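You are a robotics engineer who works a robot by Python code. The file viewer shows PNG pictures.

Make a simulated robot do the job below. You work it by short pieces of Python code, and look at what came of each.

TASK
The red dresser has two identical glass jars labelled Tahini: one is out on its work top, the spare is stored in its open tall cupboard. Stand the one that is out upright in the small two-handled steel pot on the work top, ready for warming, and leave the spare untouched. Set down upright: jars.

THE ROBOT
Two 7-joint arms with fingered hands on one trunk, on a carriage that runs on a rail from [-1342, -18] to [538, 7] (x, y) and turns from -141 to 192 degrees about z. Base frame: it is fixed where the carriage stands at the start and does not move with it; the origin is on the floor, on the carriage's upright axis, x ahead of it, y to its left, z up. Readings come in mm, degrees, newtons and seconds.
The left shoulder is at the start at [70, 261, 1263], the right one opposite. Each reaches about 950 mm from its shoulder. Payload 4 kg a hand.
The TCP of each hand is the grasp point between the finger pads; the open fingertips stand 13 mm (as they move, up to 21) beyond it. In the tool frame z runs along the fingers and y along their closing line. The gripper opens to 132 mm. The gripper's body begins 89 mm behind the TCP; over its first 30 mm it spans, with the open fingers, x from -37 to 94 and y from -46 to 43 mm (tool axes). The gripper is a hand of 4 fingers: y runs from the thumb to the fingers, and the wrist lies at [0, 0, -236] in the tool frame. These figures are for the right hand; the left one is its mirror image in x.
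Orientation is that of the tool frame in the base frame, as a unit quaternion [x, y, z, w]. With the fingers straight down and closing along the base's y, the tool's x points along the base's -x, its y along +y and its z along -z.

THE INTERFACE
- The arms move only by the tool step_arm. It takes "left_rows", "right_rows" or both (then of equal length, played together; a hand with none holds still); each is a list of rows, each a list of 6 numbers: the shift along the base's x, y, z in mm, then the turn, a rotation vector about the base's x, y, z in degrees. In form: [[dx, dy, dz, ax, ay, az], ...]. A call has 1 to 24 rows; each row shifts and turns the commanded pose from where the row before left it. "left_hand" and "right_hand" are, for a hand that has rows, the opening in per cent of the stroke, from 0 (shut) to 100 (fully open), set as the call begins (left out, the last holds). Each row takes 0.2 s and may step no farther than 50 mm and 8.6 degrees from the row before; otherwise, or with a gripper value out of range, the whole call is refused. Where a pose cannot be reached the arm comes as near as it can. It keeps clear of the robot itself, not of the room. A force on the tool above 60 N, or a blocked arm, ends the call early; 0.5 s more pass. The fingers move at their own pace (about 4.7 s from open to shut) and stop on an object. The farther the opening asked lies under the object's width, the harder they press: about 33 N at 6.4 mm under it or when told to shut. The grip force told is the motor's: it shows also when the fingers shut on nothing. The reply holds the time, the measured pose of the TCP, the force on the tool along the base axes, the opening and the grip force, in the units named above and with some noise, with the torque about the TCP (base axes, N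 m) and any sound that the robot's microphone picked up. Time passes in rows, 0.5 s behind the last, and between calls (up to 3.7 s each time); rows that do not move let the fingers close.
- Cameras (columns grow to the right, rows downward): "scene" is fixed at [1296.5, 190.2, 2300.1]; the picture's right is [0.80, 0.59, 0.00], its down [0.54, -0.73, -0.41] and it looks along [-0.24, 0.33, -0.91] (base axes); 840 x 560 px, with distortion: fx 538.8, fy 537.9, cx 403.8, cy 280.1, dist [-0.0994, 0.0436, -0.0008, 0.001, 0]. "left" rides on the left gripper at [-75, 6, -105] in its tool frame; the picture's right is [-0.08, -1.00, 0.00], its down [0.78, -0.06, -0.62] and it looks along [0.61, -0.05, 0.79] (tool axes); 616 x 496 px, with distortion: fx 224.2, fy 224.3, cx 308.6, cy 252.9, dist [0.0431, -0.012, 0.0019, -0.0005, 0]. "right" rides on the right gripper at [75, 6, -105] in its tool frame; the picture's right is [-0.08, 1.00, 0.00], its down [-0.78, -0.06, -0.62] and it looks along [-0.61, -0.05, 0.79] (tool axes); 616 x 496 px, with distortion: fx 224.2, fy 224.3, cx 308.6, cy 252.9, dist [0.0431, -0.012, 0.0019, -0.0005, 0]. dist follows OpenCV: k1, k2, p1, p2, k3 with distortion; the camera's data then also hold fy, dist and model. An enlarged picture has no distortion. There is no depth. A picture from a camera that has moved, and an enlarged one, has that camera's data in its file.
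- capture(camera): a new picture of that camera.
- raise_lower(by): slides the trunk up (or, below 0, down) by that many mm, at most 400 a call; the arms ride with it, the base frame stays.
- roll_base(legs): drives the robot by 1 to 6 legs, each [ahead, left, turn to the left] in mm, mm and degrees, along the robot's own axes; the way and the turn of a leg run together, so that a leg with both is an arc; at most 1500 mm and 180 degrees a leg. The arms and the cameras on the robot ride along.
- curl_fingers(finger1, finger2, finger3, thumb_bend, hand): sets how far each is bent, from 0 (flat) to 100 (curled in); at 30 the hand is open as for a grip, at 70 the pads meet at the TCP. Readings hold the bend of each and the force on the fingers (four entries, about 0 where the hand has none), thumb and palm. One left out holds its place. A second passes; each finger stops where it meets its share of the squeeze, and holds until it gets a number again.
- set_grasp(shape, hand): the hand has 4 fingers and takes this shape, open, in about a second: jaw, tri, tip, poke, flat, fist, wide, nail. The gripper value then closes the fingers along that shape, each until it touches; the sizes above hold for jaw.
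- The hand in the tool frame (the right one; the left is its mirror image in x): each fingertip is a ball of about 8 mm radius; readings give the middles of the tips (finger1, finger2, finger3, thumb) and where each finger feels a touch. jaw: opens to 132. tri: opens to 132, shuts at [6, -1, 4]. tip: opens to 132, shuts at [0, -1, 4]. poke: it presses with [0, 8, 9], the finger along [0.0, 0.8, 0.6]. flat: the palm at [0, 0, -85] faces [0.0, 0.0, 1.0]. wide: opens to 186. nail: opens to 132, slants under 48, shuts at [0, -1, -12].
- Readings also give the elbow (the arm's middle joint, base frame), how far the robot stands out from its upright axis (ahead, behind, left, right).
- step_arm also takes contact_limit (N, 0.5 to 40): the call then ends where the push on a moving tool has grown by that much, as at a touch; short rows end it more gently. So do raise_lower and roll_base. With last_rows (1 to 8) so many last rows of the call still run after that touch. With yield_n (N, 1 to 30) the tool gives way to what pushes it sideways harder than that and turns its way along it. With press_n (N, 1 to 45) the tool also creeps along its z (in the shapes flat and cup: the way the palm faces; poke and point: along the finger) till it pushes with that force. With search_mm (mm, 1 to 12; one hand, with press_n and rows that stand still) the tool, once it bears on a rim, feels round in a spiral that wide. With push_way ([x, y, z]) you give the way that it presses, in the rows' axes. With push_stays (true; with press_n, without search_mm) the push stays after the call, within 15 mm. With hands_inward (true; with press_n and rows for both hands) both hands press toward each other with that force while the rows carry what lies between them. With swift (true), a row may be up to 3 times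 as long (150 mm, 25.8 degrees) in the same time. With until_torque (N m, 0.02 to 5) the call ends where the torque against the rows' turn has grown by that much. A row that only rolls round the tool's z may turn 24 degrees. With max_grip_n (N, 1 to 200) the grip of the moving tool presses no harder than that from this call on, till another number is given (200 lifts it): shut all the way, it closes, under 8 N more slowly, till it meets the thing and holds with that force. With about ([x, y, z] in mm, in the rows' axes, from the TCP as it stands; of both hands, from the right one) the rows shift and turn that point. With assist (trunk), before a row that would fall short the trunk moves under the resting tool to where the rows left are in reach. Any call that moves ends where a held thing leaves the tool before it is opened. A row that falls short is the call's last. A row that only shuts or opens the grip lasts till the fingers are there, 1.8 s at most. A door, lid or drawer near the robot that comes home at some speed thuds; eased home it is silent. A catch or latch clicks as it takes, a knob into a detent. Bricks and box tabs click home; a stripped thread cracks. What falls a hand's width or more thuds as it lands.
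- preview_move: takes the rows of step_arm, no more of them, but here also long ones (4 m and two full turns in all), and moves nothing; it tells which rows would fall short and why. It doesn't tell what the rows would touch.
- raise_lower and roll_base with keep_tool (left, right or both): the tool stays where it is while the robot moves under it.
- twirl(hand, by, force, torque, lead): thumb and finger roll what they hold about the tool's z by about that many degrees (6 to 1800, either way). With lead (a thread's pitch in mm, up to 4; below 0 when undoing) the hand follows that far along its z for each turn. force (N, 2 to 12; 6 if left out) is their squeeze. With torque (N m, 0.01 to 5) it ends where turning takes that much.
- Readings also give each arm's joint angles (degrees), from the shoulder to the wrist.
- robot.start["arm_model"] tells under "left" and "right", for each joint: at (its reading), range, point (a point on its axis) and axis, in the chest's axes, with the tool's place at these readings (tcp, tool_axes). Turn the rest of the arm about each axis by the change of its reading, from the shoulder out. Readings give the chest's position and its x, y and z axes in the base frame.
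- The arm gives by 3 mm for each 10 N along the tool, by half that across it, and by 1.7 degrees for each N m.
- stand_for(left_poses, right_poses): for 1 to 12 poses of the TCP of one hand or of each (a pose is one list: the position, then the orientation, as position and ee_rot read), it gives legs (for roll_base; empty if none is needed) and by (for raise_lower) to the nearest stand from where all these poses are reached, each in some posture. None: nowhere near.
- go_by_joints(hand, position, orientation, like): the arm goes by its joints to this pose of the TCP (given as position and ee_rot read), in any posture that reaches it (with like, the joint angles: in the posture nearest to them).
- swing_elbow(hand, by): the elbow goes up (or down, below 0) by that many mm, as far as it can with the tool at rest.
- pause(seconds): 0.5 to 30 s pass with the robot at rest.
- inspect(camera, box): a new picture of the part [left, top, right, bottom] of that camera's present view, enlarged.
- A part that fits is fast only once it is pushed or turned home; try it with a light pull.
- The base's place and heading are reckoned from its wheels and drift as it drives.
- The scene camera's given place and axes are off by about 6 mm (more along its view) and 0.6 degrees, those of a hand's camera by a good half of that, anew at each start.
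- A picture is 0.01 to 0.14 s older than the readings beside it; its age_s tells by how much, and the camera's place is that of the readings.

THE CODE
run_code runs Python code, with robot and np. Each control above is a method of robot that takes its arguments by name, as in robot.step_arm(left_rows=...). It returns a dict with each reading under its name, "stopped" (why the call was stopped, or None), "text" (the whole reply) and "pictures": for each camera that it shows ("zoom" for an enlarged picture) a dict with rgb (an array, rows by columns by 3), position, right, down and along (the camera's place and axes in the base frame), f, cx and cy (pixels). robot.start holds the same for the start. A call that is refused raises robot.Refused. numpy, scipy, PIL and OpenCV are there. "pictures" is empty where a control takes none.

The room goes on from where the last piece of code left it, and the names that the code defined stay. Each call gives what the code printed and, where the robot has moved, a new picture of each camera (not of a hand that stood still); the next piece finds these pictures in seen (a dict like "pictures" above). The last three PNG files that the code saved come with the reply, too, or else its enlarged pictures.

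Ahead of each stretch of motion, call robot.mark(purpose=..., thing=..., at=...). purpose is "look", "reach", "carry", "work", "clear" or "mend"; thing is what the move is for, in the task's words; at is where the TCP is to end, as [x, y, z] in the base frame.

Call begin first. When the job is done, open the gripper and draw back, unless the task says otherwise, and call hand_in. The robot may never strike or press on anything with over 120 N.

Request:
begin()

```text
The code runs in /workdir/runs/start0.
time_s: 0.0
left_position: [703.0, 261.8, 1060.7]
left_ee_rot: [0.0, 1.0, 0.0, -0.001]
left_ft_force: [-0.3, 0.4, 0.5]
left_torque: [0.0, -0.03, 0.01]
left_finger_gap: 131.6
left_grip_force: 0.1
left_shape: jaw
left_bend: [30.0, 30.0, 30.0, 30.0]
left_finger forces: [0.0, 0.0, 0.0, 0.0, 0.1, 0.1]
left_fingertips: [[-23.1, 73.9, 4.7], [0.5, 73.8, 4.8], [22.7, 74.5, 4.9], [-0.5, -75.6, 4.3]]
left_joint angles: [87.2, 31.1, -79.5, 77.0, 85.6, -98.2, 135.5]
left_elbow: [404.9, 427.9, 1251.0]
right_position: [557.9, 32.7, 1129.3]
right_ee_rot: [0.0, 1.0, 0.0, 0.0]
right_ft_force: [0.3, -0.1, -0.3]
right_torque: [-0.02, 0.02, 0.02]
right_finger_gap: 131.9
right_grip_force: 0.1
right_shape: jaw
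right_bend: [30.0, 30.0, 30.0, 30.0]
right_finger forces: [0.1, 0.0, 0.0, 0.0, 0.0, 0.0]
right_fingertips: [[23.3, 73.8, 5.5], [0.6, 73.8, 5.0], [-22.8, 74.3, 4.6], [0.3, -74.8, 3.0]]
right_joint angles: [90.8, 7.4, -74.5, 93.7, 91.9, -105.5, -3.3]
right_elbow: [442.3, -277.8, 1277.6]
trunk travel left (down, up): [-740.0, 200.0]
robot x, y, heading: [-4.2, 2.4, -0.0]
stands out: [803.0, 1554.0, 505.0, 343.0]
chest position: [-0.0, 0.6, 1262.9]
chest axes: [[1.0, 0.0, 0.0], [0.0, 1.0, 0.0], [0.0, 0.0, 1.0]]
at 0 s; pictures: scene, right, left
```

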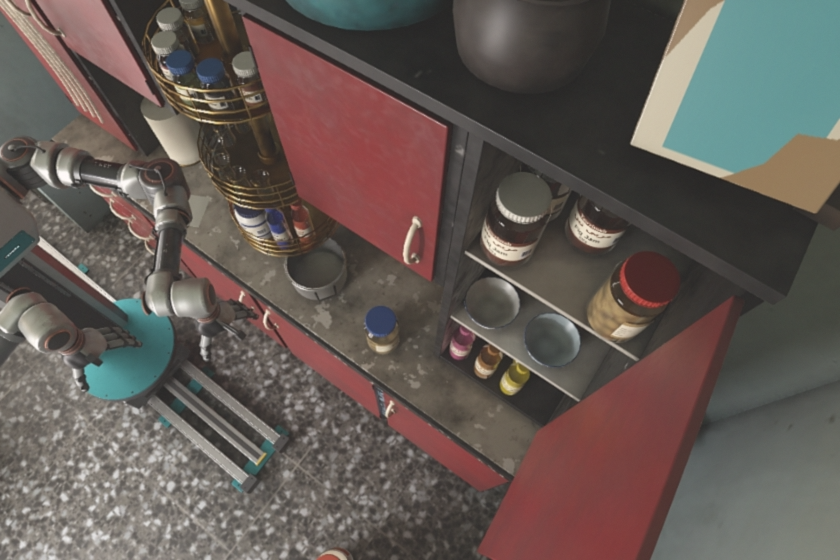

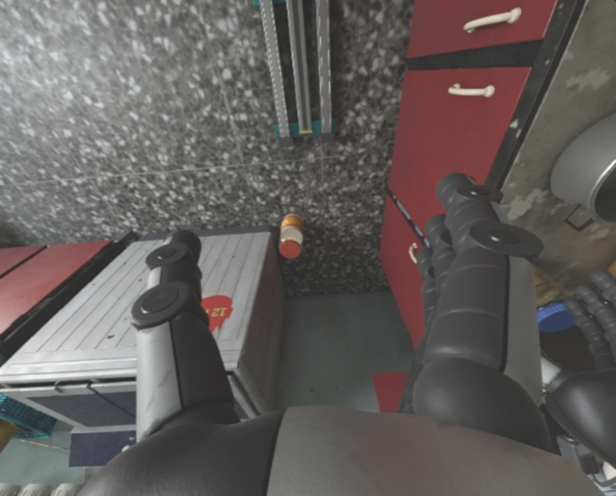

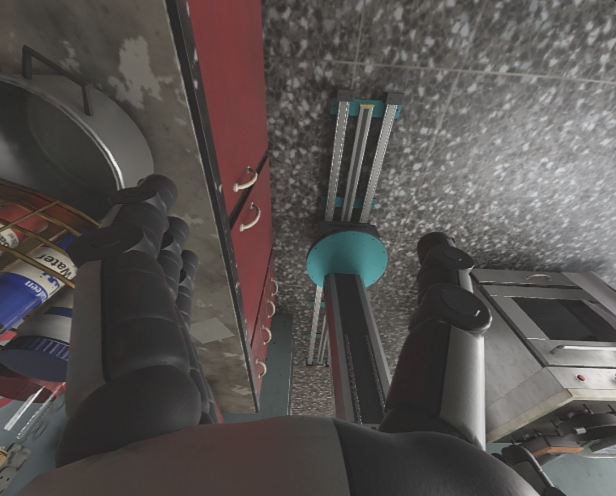

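```python
import json
from PIL import Image
print(robot.start.keys())
for k,v in robot.start['pictures'].items():
    print(k,{a:(b if a!='rgb' else b.shape) for a,b in v.items()})
print(json.dumps(robot.start['arm_model'],default=lambda o:np.array(o).tolist()))
z1=robot.inspect(camera='scene',box=[340,290,430,370])
z2=robot.inspect(camera='scene',box=[265,220,375,320])
z3=robot.inspect(camera='scene',box=[220,150,520,430])
for z in (z1,z2,z3):
    print({a:(b if a!='rgb' else b.shape) for a,b in z['pictures']['zoom'].items()})
```

```text
dict_keys(['stopped', 'text', 'time_s', 'left_position', 'left_ee_rot', 'left_ft_force', 'left_torque', 'left_finger_gap', 'left_grip_force', 'left_shape', 'left_bend', 'left_finger forces', 'left_fingertips', 'left_joint angles', 'left_elbow', 'right_position', 'right_ee_rot', 'right_ft_force', 'right_torque', 'right_finger_gap', 'right_grip_force', 'right_shape', 'right_bend', 'right_finger forces', 'right_fingertips', 'right_joint angles', 'right_elbow', 'trunk travel left (down, up)', 'robot x, y, heading', 'stands out', 'chest position', 'chest axes', 'pictures', 'arm_model'])
scene {'position': array([1296.5,  190.2, 2300.1]), 'right': array([0.8041, 0.5945, 0.    ]), 'down': array([ 0.5421, -0.7333, -0.4104]), 'along': array([-0.244 ,  0.33  , -0.9119]), 'f': 538.8, 'cx': 403.8, 'cy': 280.1, 'fy': 537.9, 'dist': array([-0.0994,  0.0436, -0.0008,  0.001 ,  0.    ]), 'model': 'radial', 'age_s': 0.019, 'rgb': (560, 840, 3)}
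right {'position': array([ 484.7,   39.3, 1234.7]), 'right': array([ 7.74e-02,  9.97e-01, -4.00e-04]), 'down': array([ 0.784 , -0.0607,  0.6178]), 'along': array([ 0.6159, -0.0481, -0.7863]), 'f': 224.2, 'cx': 308.6, 'cy': 252.9, 'fy': 224.3, 'dist': array([ 0.0431, -0.012 ,  0.0019, -0.0005,  0.    ]), 'model': 'radial', 'age_s': 0.021, 'rgb': (496, 616, 3)}
left {'position': array([ 778.3,  267.5, 1165.4]), 'right': array([ 0.0788, -0.9969, -0.0015]), 'down': array([-0.7848, -0.0629,  0.6164]), 'along': array([-0.6146, -0.0473, -0.7873]), 'f': 224.2, 'cx': 308.6, 'cy': 252.9, 'fy': 224.3, 'dist': array([ 0.0431, -0.012 ,  0.0019, -0.0005,  0.    ]), 'model': 'radial', 'age_s': 0.03, 'rgb': (496, 616, 3)}
{"left": {"at": [87.16, 31.11, -79.55, 77.03, 85.58, -98.19, 135.46], "range": [[-66.0, 170.0], [-23.0, 147.0], [-147.0, 147.0], [2.0, 144.0], [-164.0, 164.0], [-115.0, 115.0], [-172.0, 172.0]], "point": [[70.0, 187.9, 0.0], [70.0, 261.0, 0.0], [165.6, 318.8, -4.7], [404.8, 427.1, -10.9], [500.8, 374.3, 1.8], [703.1, 261.5, 33.8], [703.1, 261.5, -21.2]], "axis": [[0.0, -1.0, 0.0], [0.0495, 0.0, 0.9988], [-0.8551, -0.5167, 0.0424], [0.0449, -0.1553, -0.9868], [-0.6951, 0.7046, -0.1425], [-0.7119, -0.7023, 0.0001], [0.0, 0.0001, 1.0]], "slides": [false, false, false, false, false, false, false], "tcp": [703.1, 261.5, -202.6], "tool_axes": [[-1.0, -0.0012, 0.0], [-0.0012, 1.0, -0.0001], [0.0, -0.0001, -1.0]]}, "right": {"at": [90.84, 7.37, -74.47, 93.66, 91.87, -105.53, -3.3], "range": [[-66.0, 170.0], [-23.0, 147.0], [-147.0, 147.0], [2.0, 144.0], [-164.0, 164.0], [-115.0, 115.0], [-172.0, 172.0]], "point": [[70.0, -188.0, 0.0], [70.0, -261.1, 0.0], [180.9, -275.4, 1.6], [443.2, -278.9, 13.9], [480.4, -179.3, 43.2], [557.6, 33.0, 103.4], [557.7, 33.0, 48.4]], "axis": [[0.0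, -1.0, 0.0], [0.0147, 0.0, -0.9999], [0.9916, -0.1282, 0.0145], [-0.0484, -0.2655, 0.9629], [0.0561, 0.9618, 0.268], [0.9983, -0.0583, 0.0003], [0.0003, 0.0002, -1.0]], "slides": [false, false, false, false, false, false, false], "tcp": [557.7, 33.1, -132.9], "tool_axes": [[-1.0, 0.0006, -0.0003], [0.0006, 1.0, 0.0002], [0.0003, 0.0002, -1.0]]}}
{'position': array([1296.5,  190.2, 2300.1]), 'right': array([0.8041, 0.5945, 0.    ]), 'down': array([ 0.5421, -0.7333, -0.4104]), 'along': array([-0.244 ,  0.33  , -0.9119]), 'f': 3775.8, 'cx': 552.6, 'cy': -69.7, 'age_s': 0.019, 'rgb': (564, 840, 3)}
{'position': array([1296.5,  190.2, 2300.1]), 'right': array([0.8041, 0.5945, 0.    ]), 'down': array([ 0.5421, -0.7333, -0.4104]), 'along': array([-0.244 ,  0.33  , -0.9119]), 'f': 3010.0, 'cx': 891.3, 'cy': 338.8, 'age_s': 0.019, 'rgb': (564, 840, 3)}
{'position': array([1296.5,  190.2, 2300.1]), 'right': array([0.8041, 0.5945, 0.    ]), 'down': array([ 0.5421, -0.7333, -0.4104]), 'along': array([-0.244 ,  0.33  , -0.9119]), 'f': 1064.0, 'cx': 489.1, 'cy': 261.5, 'age_s': 0.019, 'rgb': (564, 840, 3)}
at 0 s; pictures: 002_zoom.png, 003_zoom.png, 004_zoom.png
```

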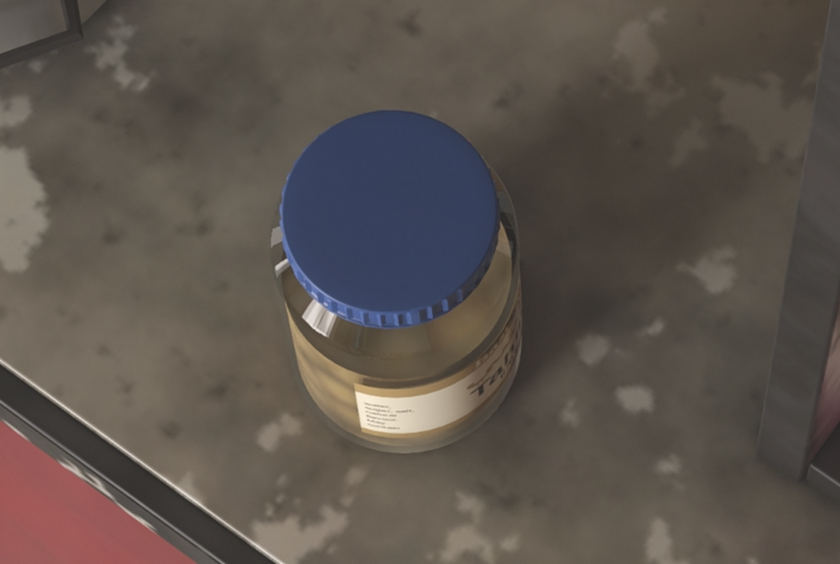

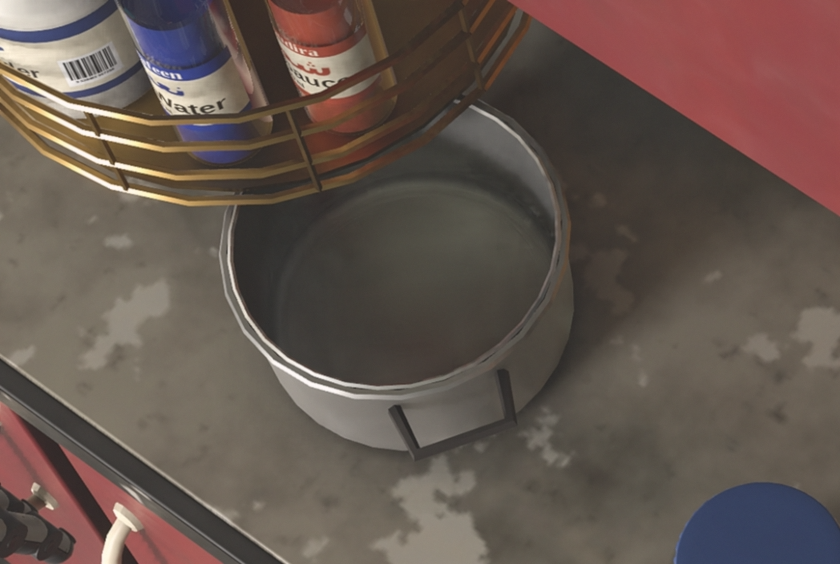

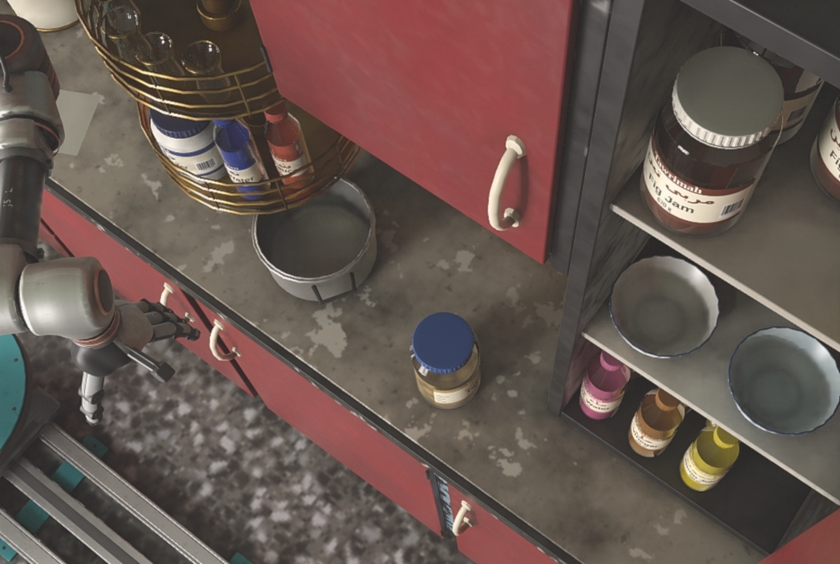

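```python
import cv2
S=robot.start['pictures']
Z1=z1['pictures']['zoom'];Z2=z2['pictures']['zoom'];Z3=z3['pictures']['zoom']
def ray(P,u,v):
    if 'dist' in P:
        K=np.array([[P['f'],0,P['cx']],[0,P.get('fy',P['f']),P['cy']],[0,0,1.]])
        xy=cv2.undistortPointsIter(np.array([[[u,v]]],float),K,np.array(P['dist'],float),None,None,(cv2.TERM_CRITERIA_COUNT|cv2.TERM_CRITERIA_EPS,100,1e-9))[0,0]
    else:
        xy=np.array([(u-P['cx'])/P['f'],(v-P['cy'])/P['f']])
    d=xy[0]*np.array(P['right'])+xy[1]*np.array(P['down'])+np.array(P['along'])
    return np.array(P['position'],float),d/np.linalg.norm(d)
def proj(P,X):
    X=np.atleast_2d(np.array(X,float))-np.array(P['position'])
    z=X@np.array(P['along']); x=X@np.array(P['right'])/z; y=X@np.array(P['down'])/z
    if 'dist' in P:
        k1,k2,p1,p2,k3=P['dist']; r2=x*x+y*y
        c=1+k1*r2+k2*r2*r2+k3*r2**3
        x,y=x*c+2*p1*x*y+p2*(r2+2*x*x), y*c+p1*(r2+2*y*y)+2*p2*x*y
    return np.stack([P['cx']+P['f']*x,P['cy']+P.get('fy',P['f'])*y],1)
def onz(P,u,v,z):
    o,d=ray(P,u,v); return o+d*(z-o[2])/d[2]
def tri(*obs):
    A=np.zeros((3,3));b=np.zeros(3);R=[ray(*o) for o in obs]
    for o,d in R:
        M=np.eye(3)-np.outer(d,d);A+=M;b+=M@o
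    X=np.linalg.solve(A,b)
    return X,[float(np.linalg.norm(np.cross(X-o,d))) for o,d in R]
z4=robot.inspect(camera='left',box=[0,0,260,220])
z5=robot.inspect(camera='right',box=[476,100,616,250])
z6=robot.inspect(camera='left',box=[0,160,280,490])
Z4=z4['pictures']['zoom'];Z5=z5['pictures']['zoom'];Z6=z6['pictures']['zoom']
for z in (Z4,Z5,Z6):
    print({a:(b if a!='rgb' else b.shape) for a,b in z.items()})
```

```text
{'position': array([ 778.3,  267.5, 1165.4]), 'right': array([ 0.0788, -0.9969, -0.0015]), 'down': array([-0.7848, -0.0629,  0.6164]), 'along': array([-0.6146, -0.0473, -0.7873]), 'f': 515.4, 'cx': 709.1, 'cy': 574.8, 'age_s': 0.03, 'rgb': (500, 616, 3)}
{'position': array([ 484.7,   39.3, 1234.7]), 'right': array([ 7.74e-02,  9.97e-01, -4.00e-04]), 'down': array([ 0.784 , -0.0607,  0.6178]), 'along': array([ 0.6159, -0.0481, -0.7863]), 'f': 767.9, 'cx': -440.7, 'cy': 510.8, 'age_s': 0.021, 'rgb': (500, 616, 3)}
{'position': array([ 778.3,  267.5, 1165.4]), 'right': array([ 0.0788, -0.9969, -0.0015]), 'down': array([-0.7848, -0.0629,  0.6164]), 'along': array([-0.6146, -0.0473, -0.7873]), 'f': 349.5, 'cx': 480.8, 'cy': 144.0, 'age_s': 0.03, 'rgb': (500, 616, 3)}
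at 0 s; pictures: 005_zoom.png, 006_zoom.png, 007_zoom.png
```

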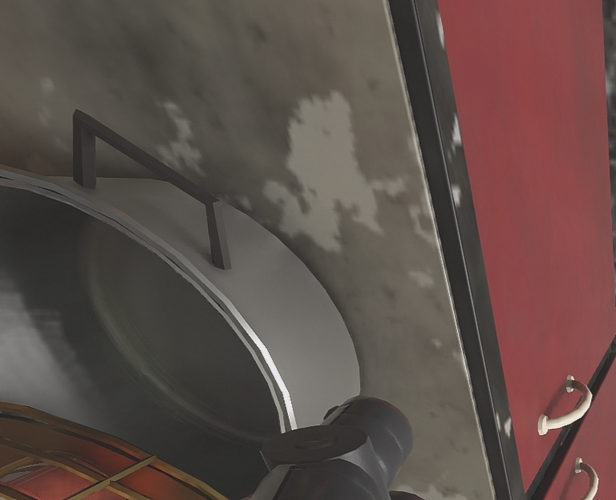

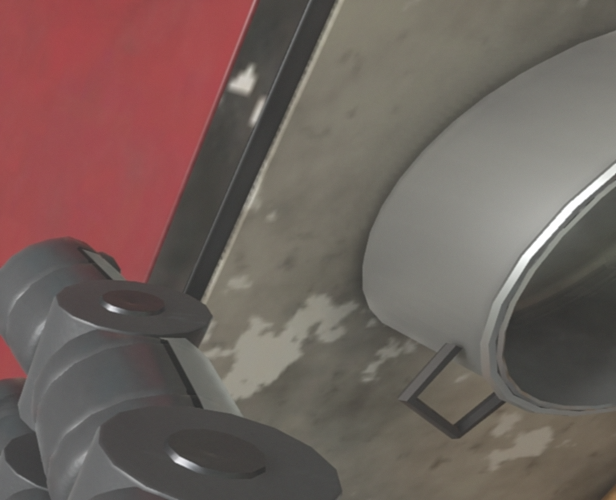

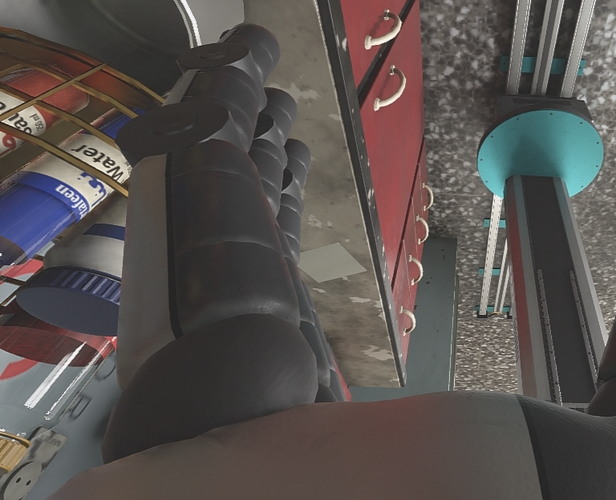

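```python
np.set_printoptions(precision=1,suppress=True)
print('handle c1',tri((Z2,415,457),(Z4,218,199),(Z5,402,398)))
print('handle c2',tri((Z2,516,421),(Z4,77,111),(Z5,456,436)))
print('handle root1',tri((Z2,394,408),(Z4,221,267),(Z5,452,346)))
print('handle root2',tri((Z2,502,372),(Z4,85,186)))
print('small patch',tri((Z2,543,437),(Z4,178,135),(Z5,527,440)))
z7=robot.inspect(camera='right',box=[516,280,616,370]);Z7=z7['pictures']['zoom']
z8=robot.inspect(camera='scene',box=[280,270,380,350]);Z8=z8['pictures']['zoom']
z9=robot.inspect(camera='scene',box=[130,0,400,280]);Z9=z9['pictures']['zoom']
```

```text
handle c1 (array([747.4, 515.2, 841. ]), [1.1576542303516155, 1.0480006881630148, 1.9073365688380057])
handle c2 (array([777. , 562.4, 842.3]), [0.7801299653429115, 1.5877394668019016, 2.0273766317889748])
handle root1 (array([717.3, 531.2, 835.9]), [0.5364826761067143, 2.92944756456296, 3.2496559785902823])
handle root2 (array([749.1, 581.9, 838.4]), [1.8717238129717935, 1.8717238129718523])
small patch (array([777.5, 562. , 837.6]), [14.131982620715005, 29.1032434829572, 28.73230689028304])
at 0 s; pictures: 008_zoom.png, 009_zoom.png, 010_zoom.png
```

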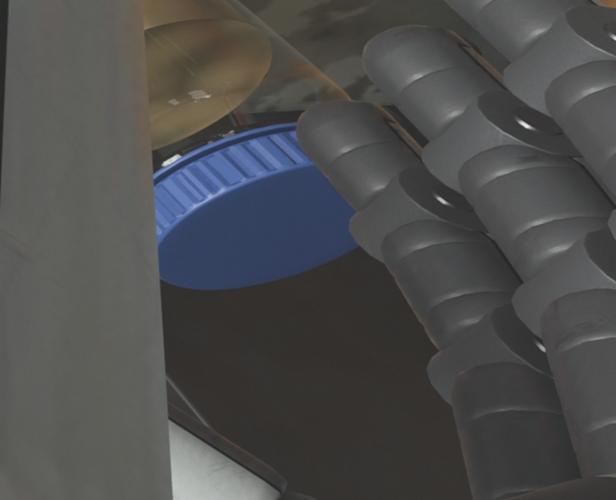

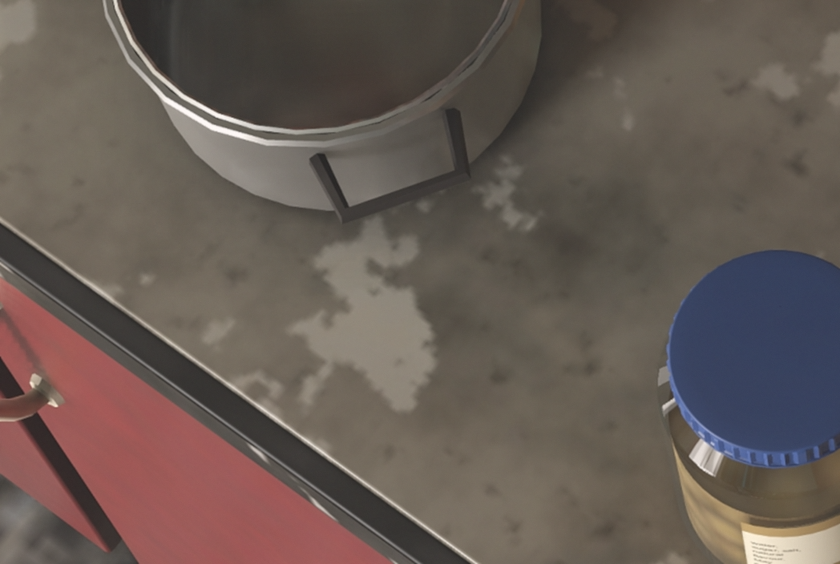

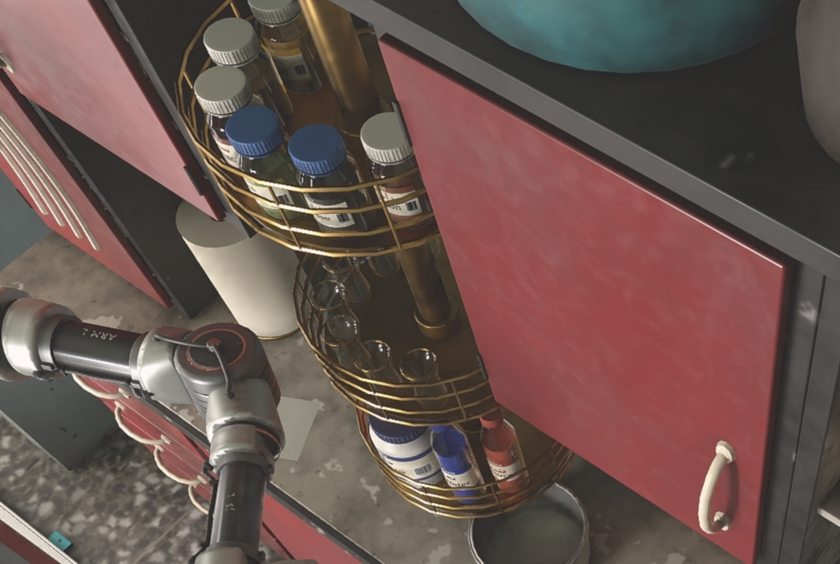

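```python
print(tri((Z8,403,410),(Z4,335,92)))
print(tri((Z8,290,330),(Z4,373,229)))
print(tri((Z8,219,329),(Z4,424,272)))
print(tri((Z8,145,279),(Z4,432,348)))
print(tri((Z8,527,226),(Z4,168,103)))
from scipy.optimize import least_squares
def circ(c,r,n=720):
    t=np.linspace(0,2*np.pi,n,endpoint=False)
    return np.stack([c[0]+r*np.cos(t),c[1]+r*np.sin(t),np.full(n,c[2])],1)
def fitcirc(obs,x0,zfix=None):
    def res(p):
        out=[]
        z=p[2] if zfix is None else zfix
        for P,pts in obs:
            for u,v in pts:
                X=onz(P,u,v,z); out.append(np.hypot(X[0]-p[0],X[1]-p[1])-p[3])
        return np.array(out)
    s=least_squares(res,x0);return s.x,s.fun
rim_s=[(220,250),(226,298),(252,345),(300,381),(380,398),(456,385),(520,343),(560,283),(571,230),(560,180),(527,132),(482,102)]
rim_l=[(0,166),(80,186),(150,230),(225,296),(272,355),(295,410)]
rim_r=[(612,163),(560,207),(522,252),(492,305),(481,350),(490,385),(520,408),(570,414)]
print('rim',fitcirc([(Z2,rim_s),(Z4,rim_l),(Z5,rim_r)],[660,600,850,90]))
lid_s=[(281,212),(294,163),(335,124),(390,110),(450,127),(486,165),(499,210),(483,263),(440,302),(390,313),(335,299),(295,261)]
lid_r=[(160,278),(210,290),(280,280),(350,250),(165,235),(220,194),(300,167)]
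print('lid',fitcirc([(Z1,lid_s),(Z7,lid_r)],[950,560,900,40]))
```

```text
(array([797. , 479.7, 770.8]), [0.6346245660727834, 0.6346245660725904])
(array([733.4, 479.2, 769.7]), [1.3084768047636357, 1.308476804763703])
(array([706.4, 461.6, 756.7]), [2.104658592038929, 2.104658592039097])
(array([663.8, 460.8, 766.1]), [3.1707187141080952, 3.170718714108136])
(array([785.1, 577.8, 768.2]), [0.8166093983444895, 0.8166093983445852])
rim (array([660.9, 602.7, 854.2,  93.8]), array([-1. , -0.2,  0.4, -0. , -1.1, -0.4, -0.6, -0.2,  0.6,  0.1, -0.2,
       -0.6, -1. , -0.3, -2.9, -3.8, -2.2, -1.8,  0.9,  2.7,  2.3,  1.4,
        1.4,  1.8,  2.5,  2.4]))
lid (array([950.3, 552.9, 929.3,  42.1]), array([-0.2,  0.7,  0.8,  0.6,  0.2, -0.1,  0. , -0.7, -1.1, -1.8, -1.9,
       -1.2,  2.7,  1.7,  0.9, -2.2,  1.8,  1.1, -1.4]))
at 0 s; pictures: none, as the robot has not moved
```

```python
za=robot.inspect(camera='left',box=[0,150,130,280]);ZA=za['pictures']['zoom']
zb=robot.inspect(camera='scene',box=[220,180,350,270]);ZB=zb['pictures']['zoom']
zc=robot.inspect(camera='right',box=[476,330,616,496]);ZC=zc['pictures']['zoom']
```

```text
at 0 s; pictures: 011_zoom.png, 012_zoom.png, 013_zoom.png
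```

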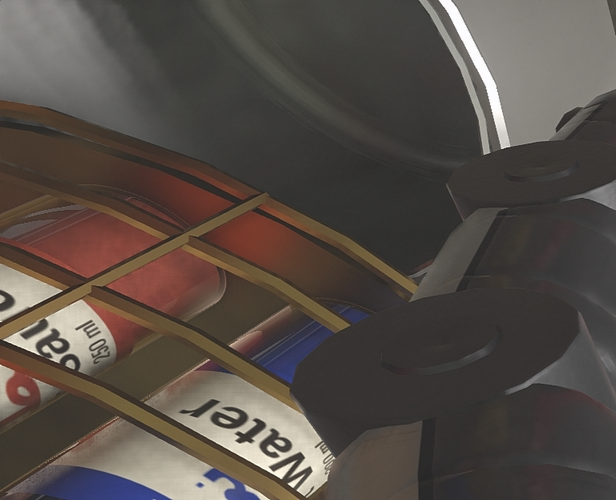

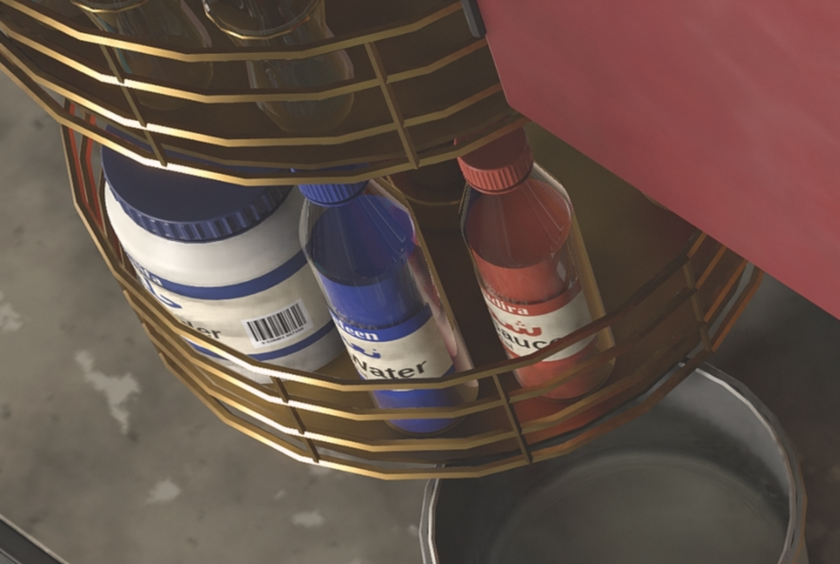

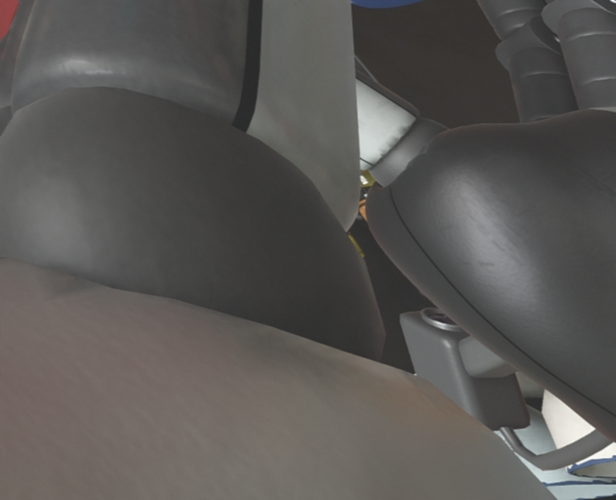

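```python
print('post bottom',tri((ZB,530,461),(ZA,267,198)))
print('post 2',tri((ZB,518,431),(ZA,188,239)))
print('post 3',tri((ZB,505,401),(ZA,92,290)))
print('post top',tri((ZB,494,371),(ZA,-12,345)))
print('r of Water',tri((ZB,424,363),(ZA,183,410)))
ring=[(66,130),(75,200),(112,287),(165,362),(235,420),(317,461),(420,477),(530,461),(625,418),(710,350),(762,275)]
zb_=tri((ZB,530,461),(ZA,267,198))[0][2]
print(fitcirc([(ZB,ring)],[600,700,1000,150],zfix=zb_))
# front edge of the top
for uv in [(0,355),(285,562)]: print('edge',onz(Z2,*uv,769))
for uv in [(50,182),(580,562)]: print('edge',onz(Z3,*uv,769))
print('tall cupboard foot',onz(Z3,548,411,769),onz(Z3,560,415,769))
def ony(P,u,v,y):
    o,d=ray(P,u,v); return o+d*(y-o[1])/d[1]
for y in (620,640,660,680):
    print(y,'door BL',ony(Z3,279,92,y),'BR',ony(Z3,545,264,y),'TR',ony(S['scene'],447,127,y),'TL',ony(S['scene'],243,17,y))
```

```text
post bottom (array([614.7, 596.7, 871.5]), [2.345861651670798, 2.345861651670773])
post 2 (array([614.7, 596.4, 902.6]), [2.1526340998039353, 2.1526340998038154])
post 3 (array([615.2, 595.1, 935.4]), [2.311145000270205, 2.3111450002701726])
post top (array([615.1, 595.3, 964.1]), [2.425312164921374, 2.4253121649213853])
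r of Water (array([576.5, 584.9, 944.5]), [2.1330778895709406, 2.1330778895710205])
(array([463.8, 709.8, 992. , 186.1]), array([ 7.3,  0.6, -6.2, -6. , -3.1,  2.1,  4.9,  4.7,  1.9, -1.1, -4.9]))
edge [493.9 441.5 769. ]
edge [702.2 443.5 769. ]
edge [225.6 432.5 769. ]
edge [1263.4  448.9  769. ]
tall cupboard foot [1101.8  600.6  769. ] [1119.6  606.2  769. ]
620 door BL [ 658.3  620.  1195.7] BR [1056.8  620.  1208.8] TR [1052.1  620.  1719.9] TL [ 660.1  620.  1713. ]
640 door BL [ 628.6  640.  1144.3] BR [1045.7  640.  1158. ] TR [1040.7  640.  1692.9] TL [ 630.5  640.  1685.6]
660 door BL [ 598.9  660.  1092.9] BR [1034.5  660.  1107.2] TR [1029.3  660.  1665.9] TL [ 600.9  660.  1658.3]
680 door BL [ 569.2  680.  1041.5] BR [1023.4  680.  1056.4] TR [1018.   680.  1638.9] TL [ 571.3  680.  1631. ]
at 0 s; pictures: none, as the robot has not moved
```

```python
zd=robot.inspect(camera='scene',box=[380,200,500,370]);ZD=zd['pictures']['zoom']
ze=robot.inspect(camera='scene',box=[400,80,560,200]);ZE=ze['pictures']['zoom']
zf=robot.inspect(camera='scene',box=[0,100,300,420]);ZF=zf['pictures']['zoom']
for uv in ring: print(uv,onz(ZB,*uv,871.5))
def onxy(P,u,v,xy):
    o,d=ray(P,u,v); t=((np.array(xy)-o[:2])@d[:2])/(d[:2]@d[:2]); return o+t*d
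print(onxy(ZB,413,167,(615,596)),onxy(ZB,367,42,(615,596)))
print(onxy(Z9,400,248,(615,596)),onxy(Z9,375,183,(615,596)))
```

```text
(66, 130) [305.  599.4 871.5]
(75, 200) [337.6 572.3 871.5]
(112, 287) [387.5 546.9 871.5]
(165, 362) [437.9 531.6 871.5]
(235, 420) [487.4 528.4 871.5]
(317, 461) [534.6 535.5 871.5]
(420, 477) [580.4 558.6 871.5]
(530, 461) [617.3 596.6 871.5]
(625, 418) [639.  641.8 871.5]
(710, 350) [648.2 695.4 871.5]
(762, 275) [641.8 743.4 871.5]
[ 614.9  595.8 1134.8] [ 615.2  596.3 1224.3]
[ 615.   596.1 1463.7] [ 615.   595.9 1553.1]
at 0 s; pictures: 014_zoom.png, 015_zoom.png, 016_zoom.png
```

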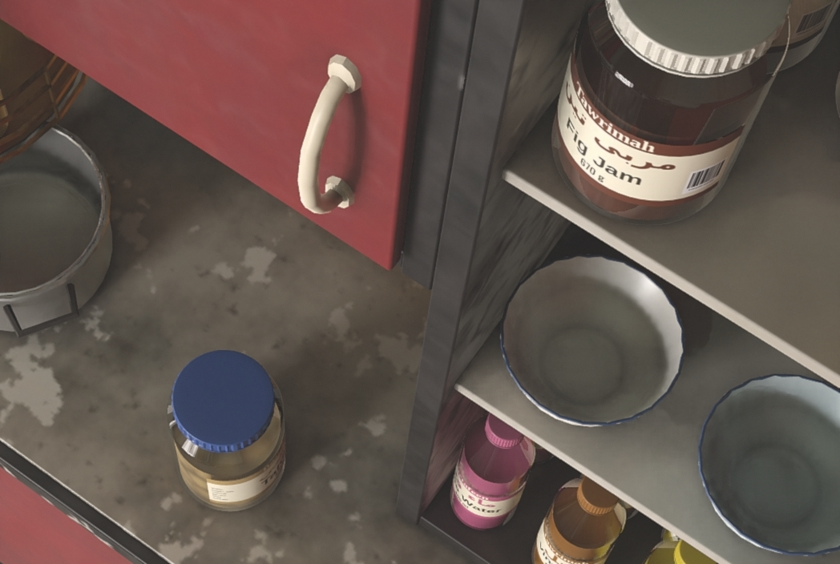

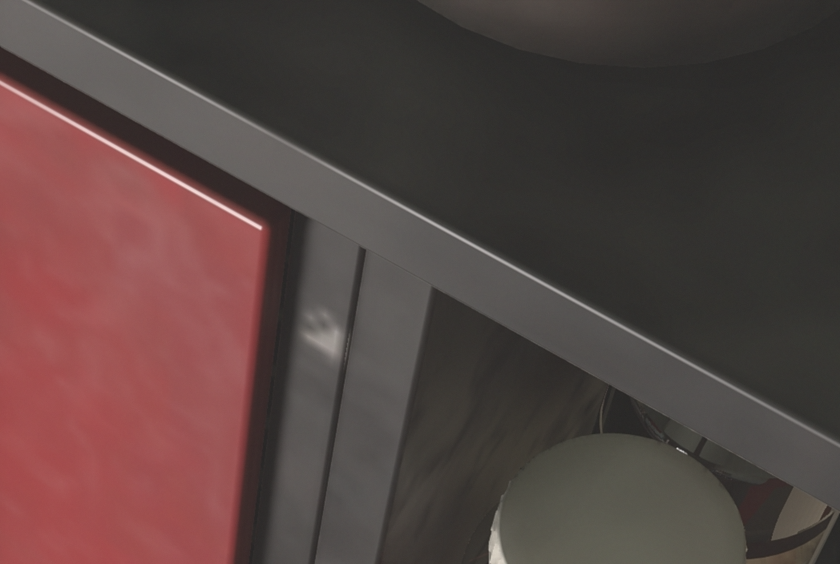

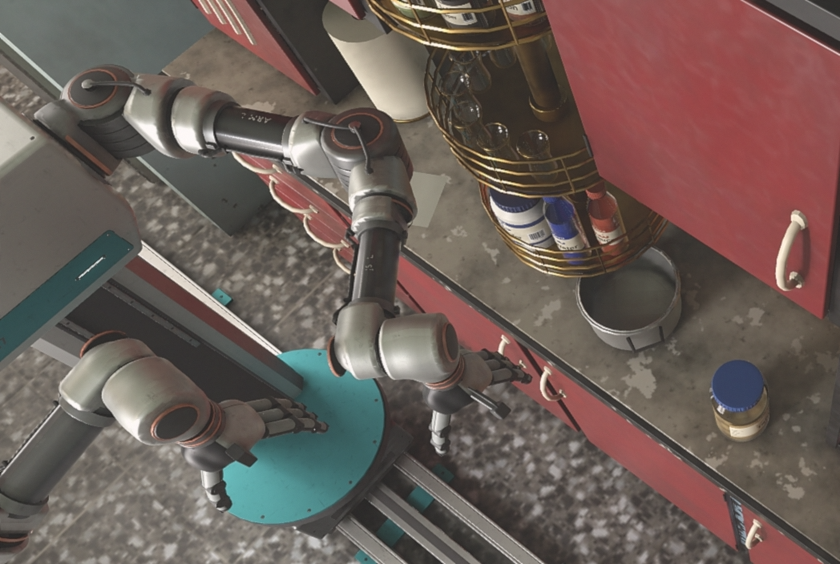

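```python
print(ony(ZD,431,290,600),ony(ZD,390,269,582),onz(ZD,397,512,769),onz(ZD,416,522,769))
print(fitcirc([(ZB,ring[3:])],[480,700,1000,170],zfix=871.5))
print('lid scene only',[fitcirc([(Z1,lid_s)],[950,560,900,40],zfix=z)[0] for z in (900,910,920,930)])
base_s=[(300,385),(318,420),(350,442),(398,452),(450,443),(490,418),(515,378),(521,340)]
print('base',fitcirc([(Z1,base_s)],[950,560,900,40],zfix=775))
pb=[(275,375),(300,412),(345,440),(395,450),(450,446),(520,410),(555,370),(573,315)]
print('potbase',fitcirc([(Z2,pb)],[660,600,900,90],zfix=775))
rin=[(234,250),(243,305),(275,352),(325,378),(385,385),(450,373),(505,337),(545,282),(555,225),(543,180),(515,138)]
print('rim inner',fitcirc([(Z2,rin)],[660,600,900,90],zfix=854))
print('rim outer',fitcirc([(Z2,rim_s)],[660,600,900,90],zfix=854))
def overlay(P,curves,name,gain=1.0,sc=1):
    im=np.clip(P['rgb'].astype(float)*gain,0,255).astype(np.uint8)
    if sc!=1: im=cv2.resize(im,None,fx=sc,fy=sc,interpolation=cv2.INTER_CUBIC)
    im=np.ascontiguousarray(im)
    for C,col in curves:
        C=np.atleast_2d(C)
        ok=(C-P['position'])@P['along']>10
        for p in proj(P,C)[ok]:
            q=(p+0.5)*sc-0.5
            if 0<=q[0]<im.shape[1] and 0<=q[1]<im.shape[0]: cv2.circle(im,(int(round(q[0])),int(round(q[1]))),1,col,-1)
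    Image.fromarray(im).save(name)
overlay(Z1,[],'jar.png',1.6,1.5)
overlay(Z2,[(circ((661,603,772),75,60),(255,0,0)),(circ((661,603,854),87,60),(0,255,0))],'pot.png',1.8,1.5)
```

```text
[1097.   600.  1266.6] [1075.8  582.  1303.3] [1099.4  602.2  769. ] [1118.3  604.8  769. ]
(array([ 480.4,  694.9, 1000. ,  168.1]), array([ 0.6, -1.5,  0.3,  0.9,  0.4, -0.9, -0.3,  0.4]))
lid scene only [array([942.2, 561.6, 900. ,  42.6]), array([944.7, 559. , 900. ,  42.3]), array([ 947.2,  556.3, -524. ,   42. ]), array([949.8, 553.7, 900. ,  41.7])]
base (array([951.7, 552.1, 911.1,  48.8]), array([-0.8,  1. ,  0.5, -0.6, -0.5,  0.3,  0.2, -0. ]))
potbase (array([663.9, 600.8, 899.7,  87.3]), array([-0.5,  0.7,  0.3, -0.6, -0. , -0.2,  0.3, -0.1]))
rim inner (array([660.3, 602.5, 900. ,  86.2]), array([-1.4,  0.1,  1.8,  0.6, -0.8, -0.2, -0.8,  0.1,  0.3, -0.3,  0.6]))
rim outer (array([660.9, 602.8, 900. ,  93.5]), array([-0.6,  0.2,  0.8,  0.4, -0.8, -0.1, -0.4, -0. ,  0.8,  0.2, -0.1,
       -0.4]))
at 0 s; pictures: jar.png, pot.png
```

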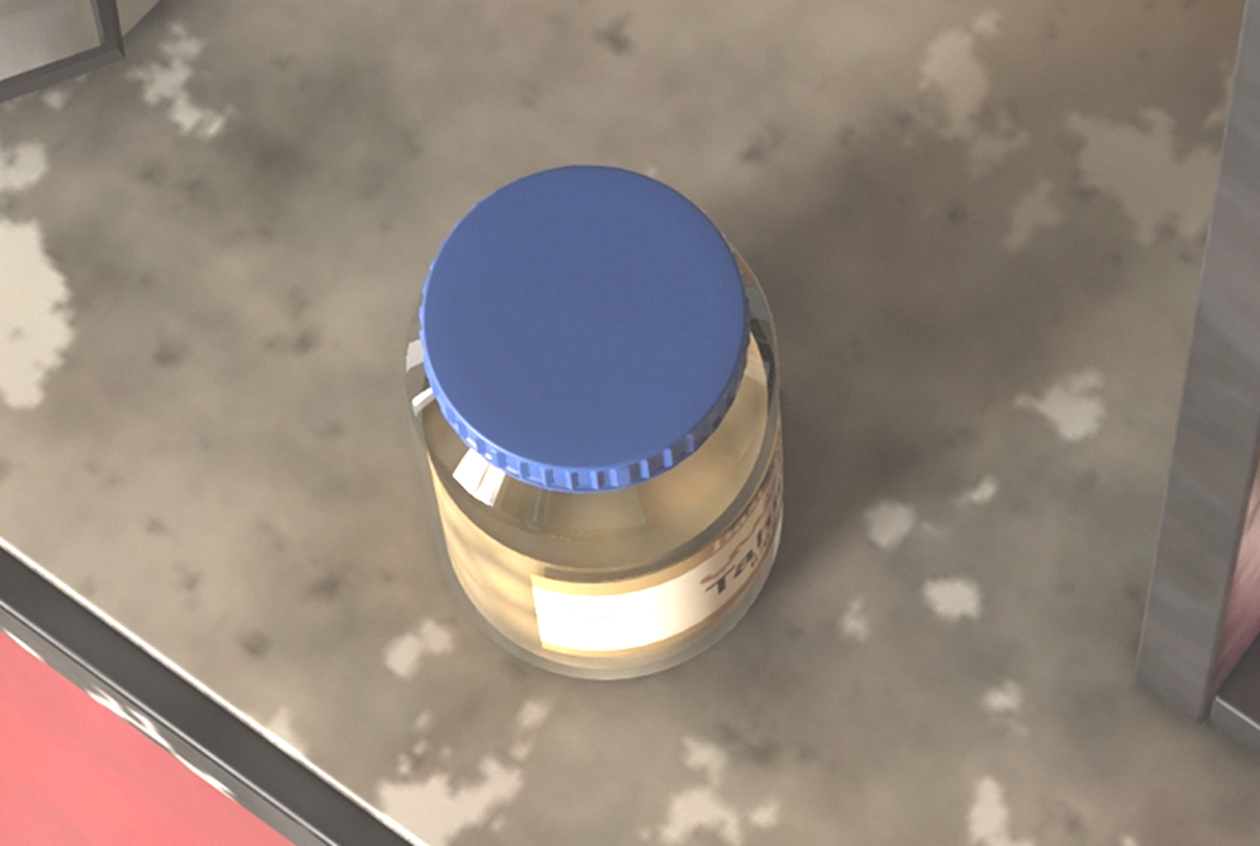

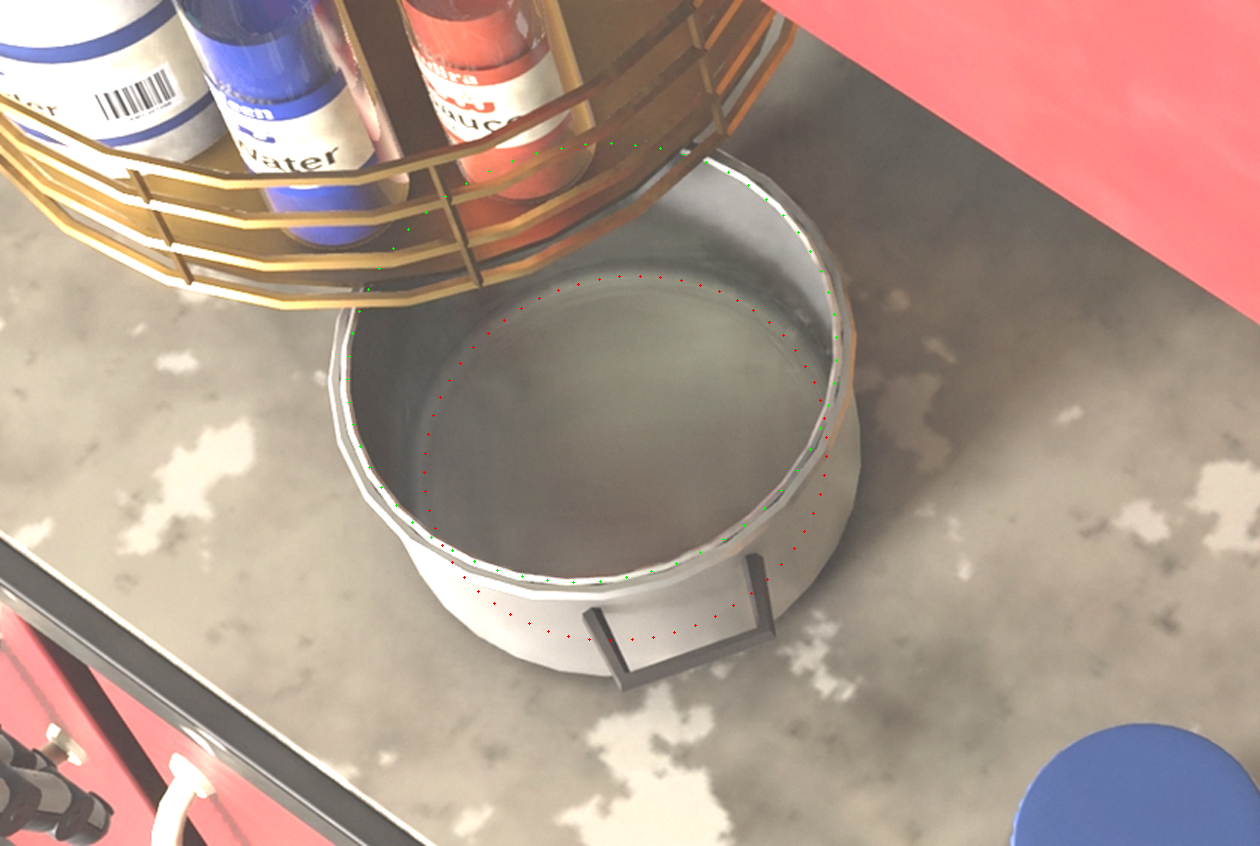

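```python
from scipy.spatial.transform import Rotation as Rot, Slerp
R_=S['right']
c=onz(R_,270,230,0);print('white appliance foot',c,onz(R_,135,240,0),'top',onxy(R_,232,375,c[:2]))
print('bottle',onz(R_,292,222,0))
print('stove',onz(S['left'],470,268,0))
print('door hinge',ony(S['scene'],738,297,590))
h=ony(S['scene'],738,297,590)
print('door top',onz(S['scene'],655,558,h[2]), 'door bottom', onz(S['scene'],540,430,790),onz(S['scene'],478,552,790))
AM=robot.start['arm_model']['left']
AT=np.array(AM['at']);RNG=np.array(AM['range']);PT=np.array(AM['point']);AX=np.array(AM['axis']);AX/=np.linalg.norm(AX,axis=1)[:,None]
TCP0=np.array(AM['tcp']);TA0=np.array(AM['tool_axes']).T
def fk(q):
    R=np.eye(3);t=np.zeros(3);pts=[];axs=[]
    for i in range(7):
        pts.append(R@PT[i]+t);axs.append(R@AX[i])
        Ri=Rot.from_rotvec(AX[i]*np.radians(q[i]-AT[i])).as_matrix()
        t=t+R@(PT[i]-Ri@PT[i]);R=R@Ri
    return R@TCP0+t,R@TA0,np.array(pts),np.array(axs)
print(fk(np.zeros(7)))
r=robot.preview_move(left_rows=[[50,100,0,0,0,-20],[0,0,0,0,15,0]])
print(r)
```

```text
white appliance foot [1244.5 -270.8    0. ] [ 1254.7 -1163.4     0. ] top [1243.6 -273.   891.5]
bottle [1196.3 -121.5    0. ]
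stove [-171.9 -910.8    0. ]
door hinge [1464.7  590.  1761.4]
door top [1504.8  296.4 1761.4] door bottom [1465.6  594.2  790. ] [1498.9  234.8  790. ]
(array([  70.2,  325.8, -939.4]), array([[-0.,  1.,  0.],
       [ 1.,  0.,  0.],
       [ 0.,  0., -1.]]), array([[  70. ,  187.9,    0. ],
       [  70. ,  261. ,    0. ],
       [  70. ,  261. , -111.8],
       [ 101.4,  261. , -372.6],
       [  70.1,  261. , -478.3],
       [  70.1,  325.8, -703. ],
       [  70.1,  325.8, -758. ]]), array([[ 0., -1.,  0.],
       [ 1.,  0.,  0.],
       [-0., -0.,  1.],
       [ 0., -1., -0.],
       [-0., -0.,  1.],
       [ 0., -1., -0.],
       [-0., -0.,  1.]]))
{'stopped': None, 'text': 'left hand would fall short: row 2 (row 2: the arm is stretched; short by 1.0 mm and 8.0 degrees; no clear posture reaches the last pose from here; it does with the tool turned by [12.0, -27.0, -3.0] degrees about the base axes; with assist the robot looks for a place from which the rows are in reach)\nleft fingertips at the last pose, as now bent (base frame): [[797.0, 423.0, 1043.0], [776.0, 431.0, 1049.0], [755.0, 439.0, 1054.0], [727.0, 290.0, 1063.0]]', 'left hand would fall short': 'row 2 (row 2: the arm is stretched; short by 1.0 mm and 8.0 degrees; no clear posture reaches the last pose from here; it does with the tool turned by [12.0, -27.0, -3.0] degrees about the base axes; with assist the robot looks for a place from which the rows are in reach)', 'left fingertips at the last pose, as now bent (base frame)': [[797.0, 423.0, 1043.0], [776.0, 431.0, 1049.0], [755.0, 439.0, 1054.0], [727.0, 290.0, 1063.0]], 'pictures': {}}
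at 0 s; pictures: scene
```

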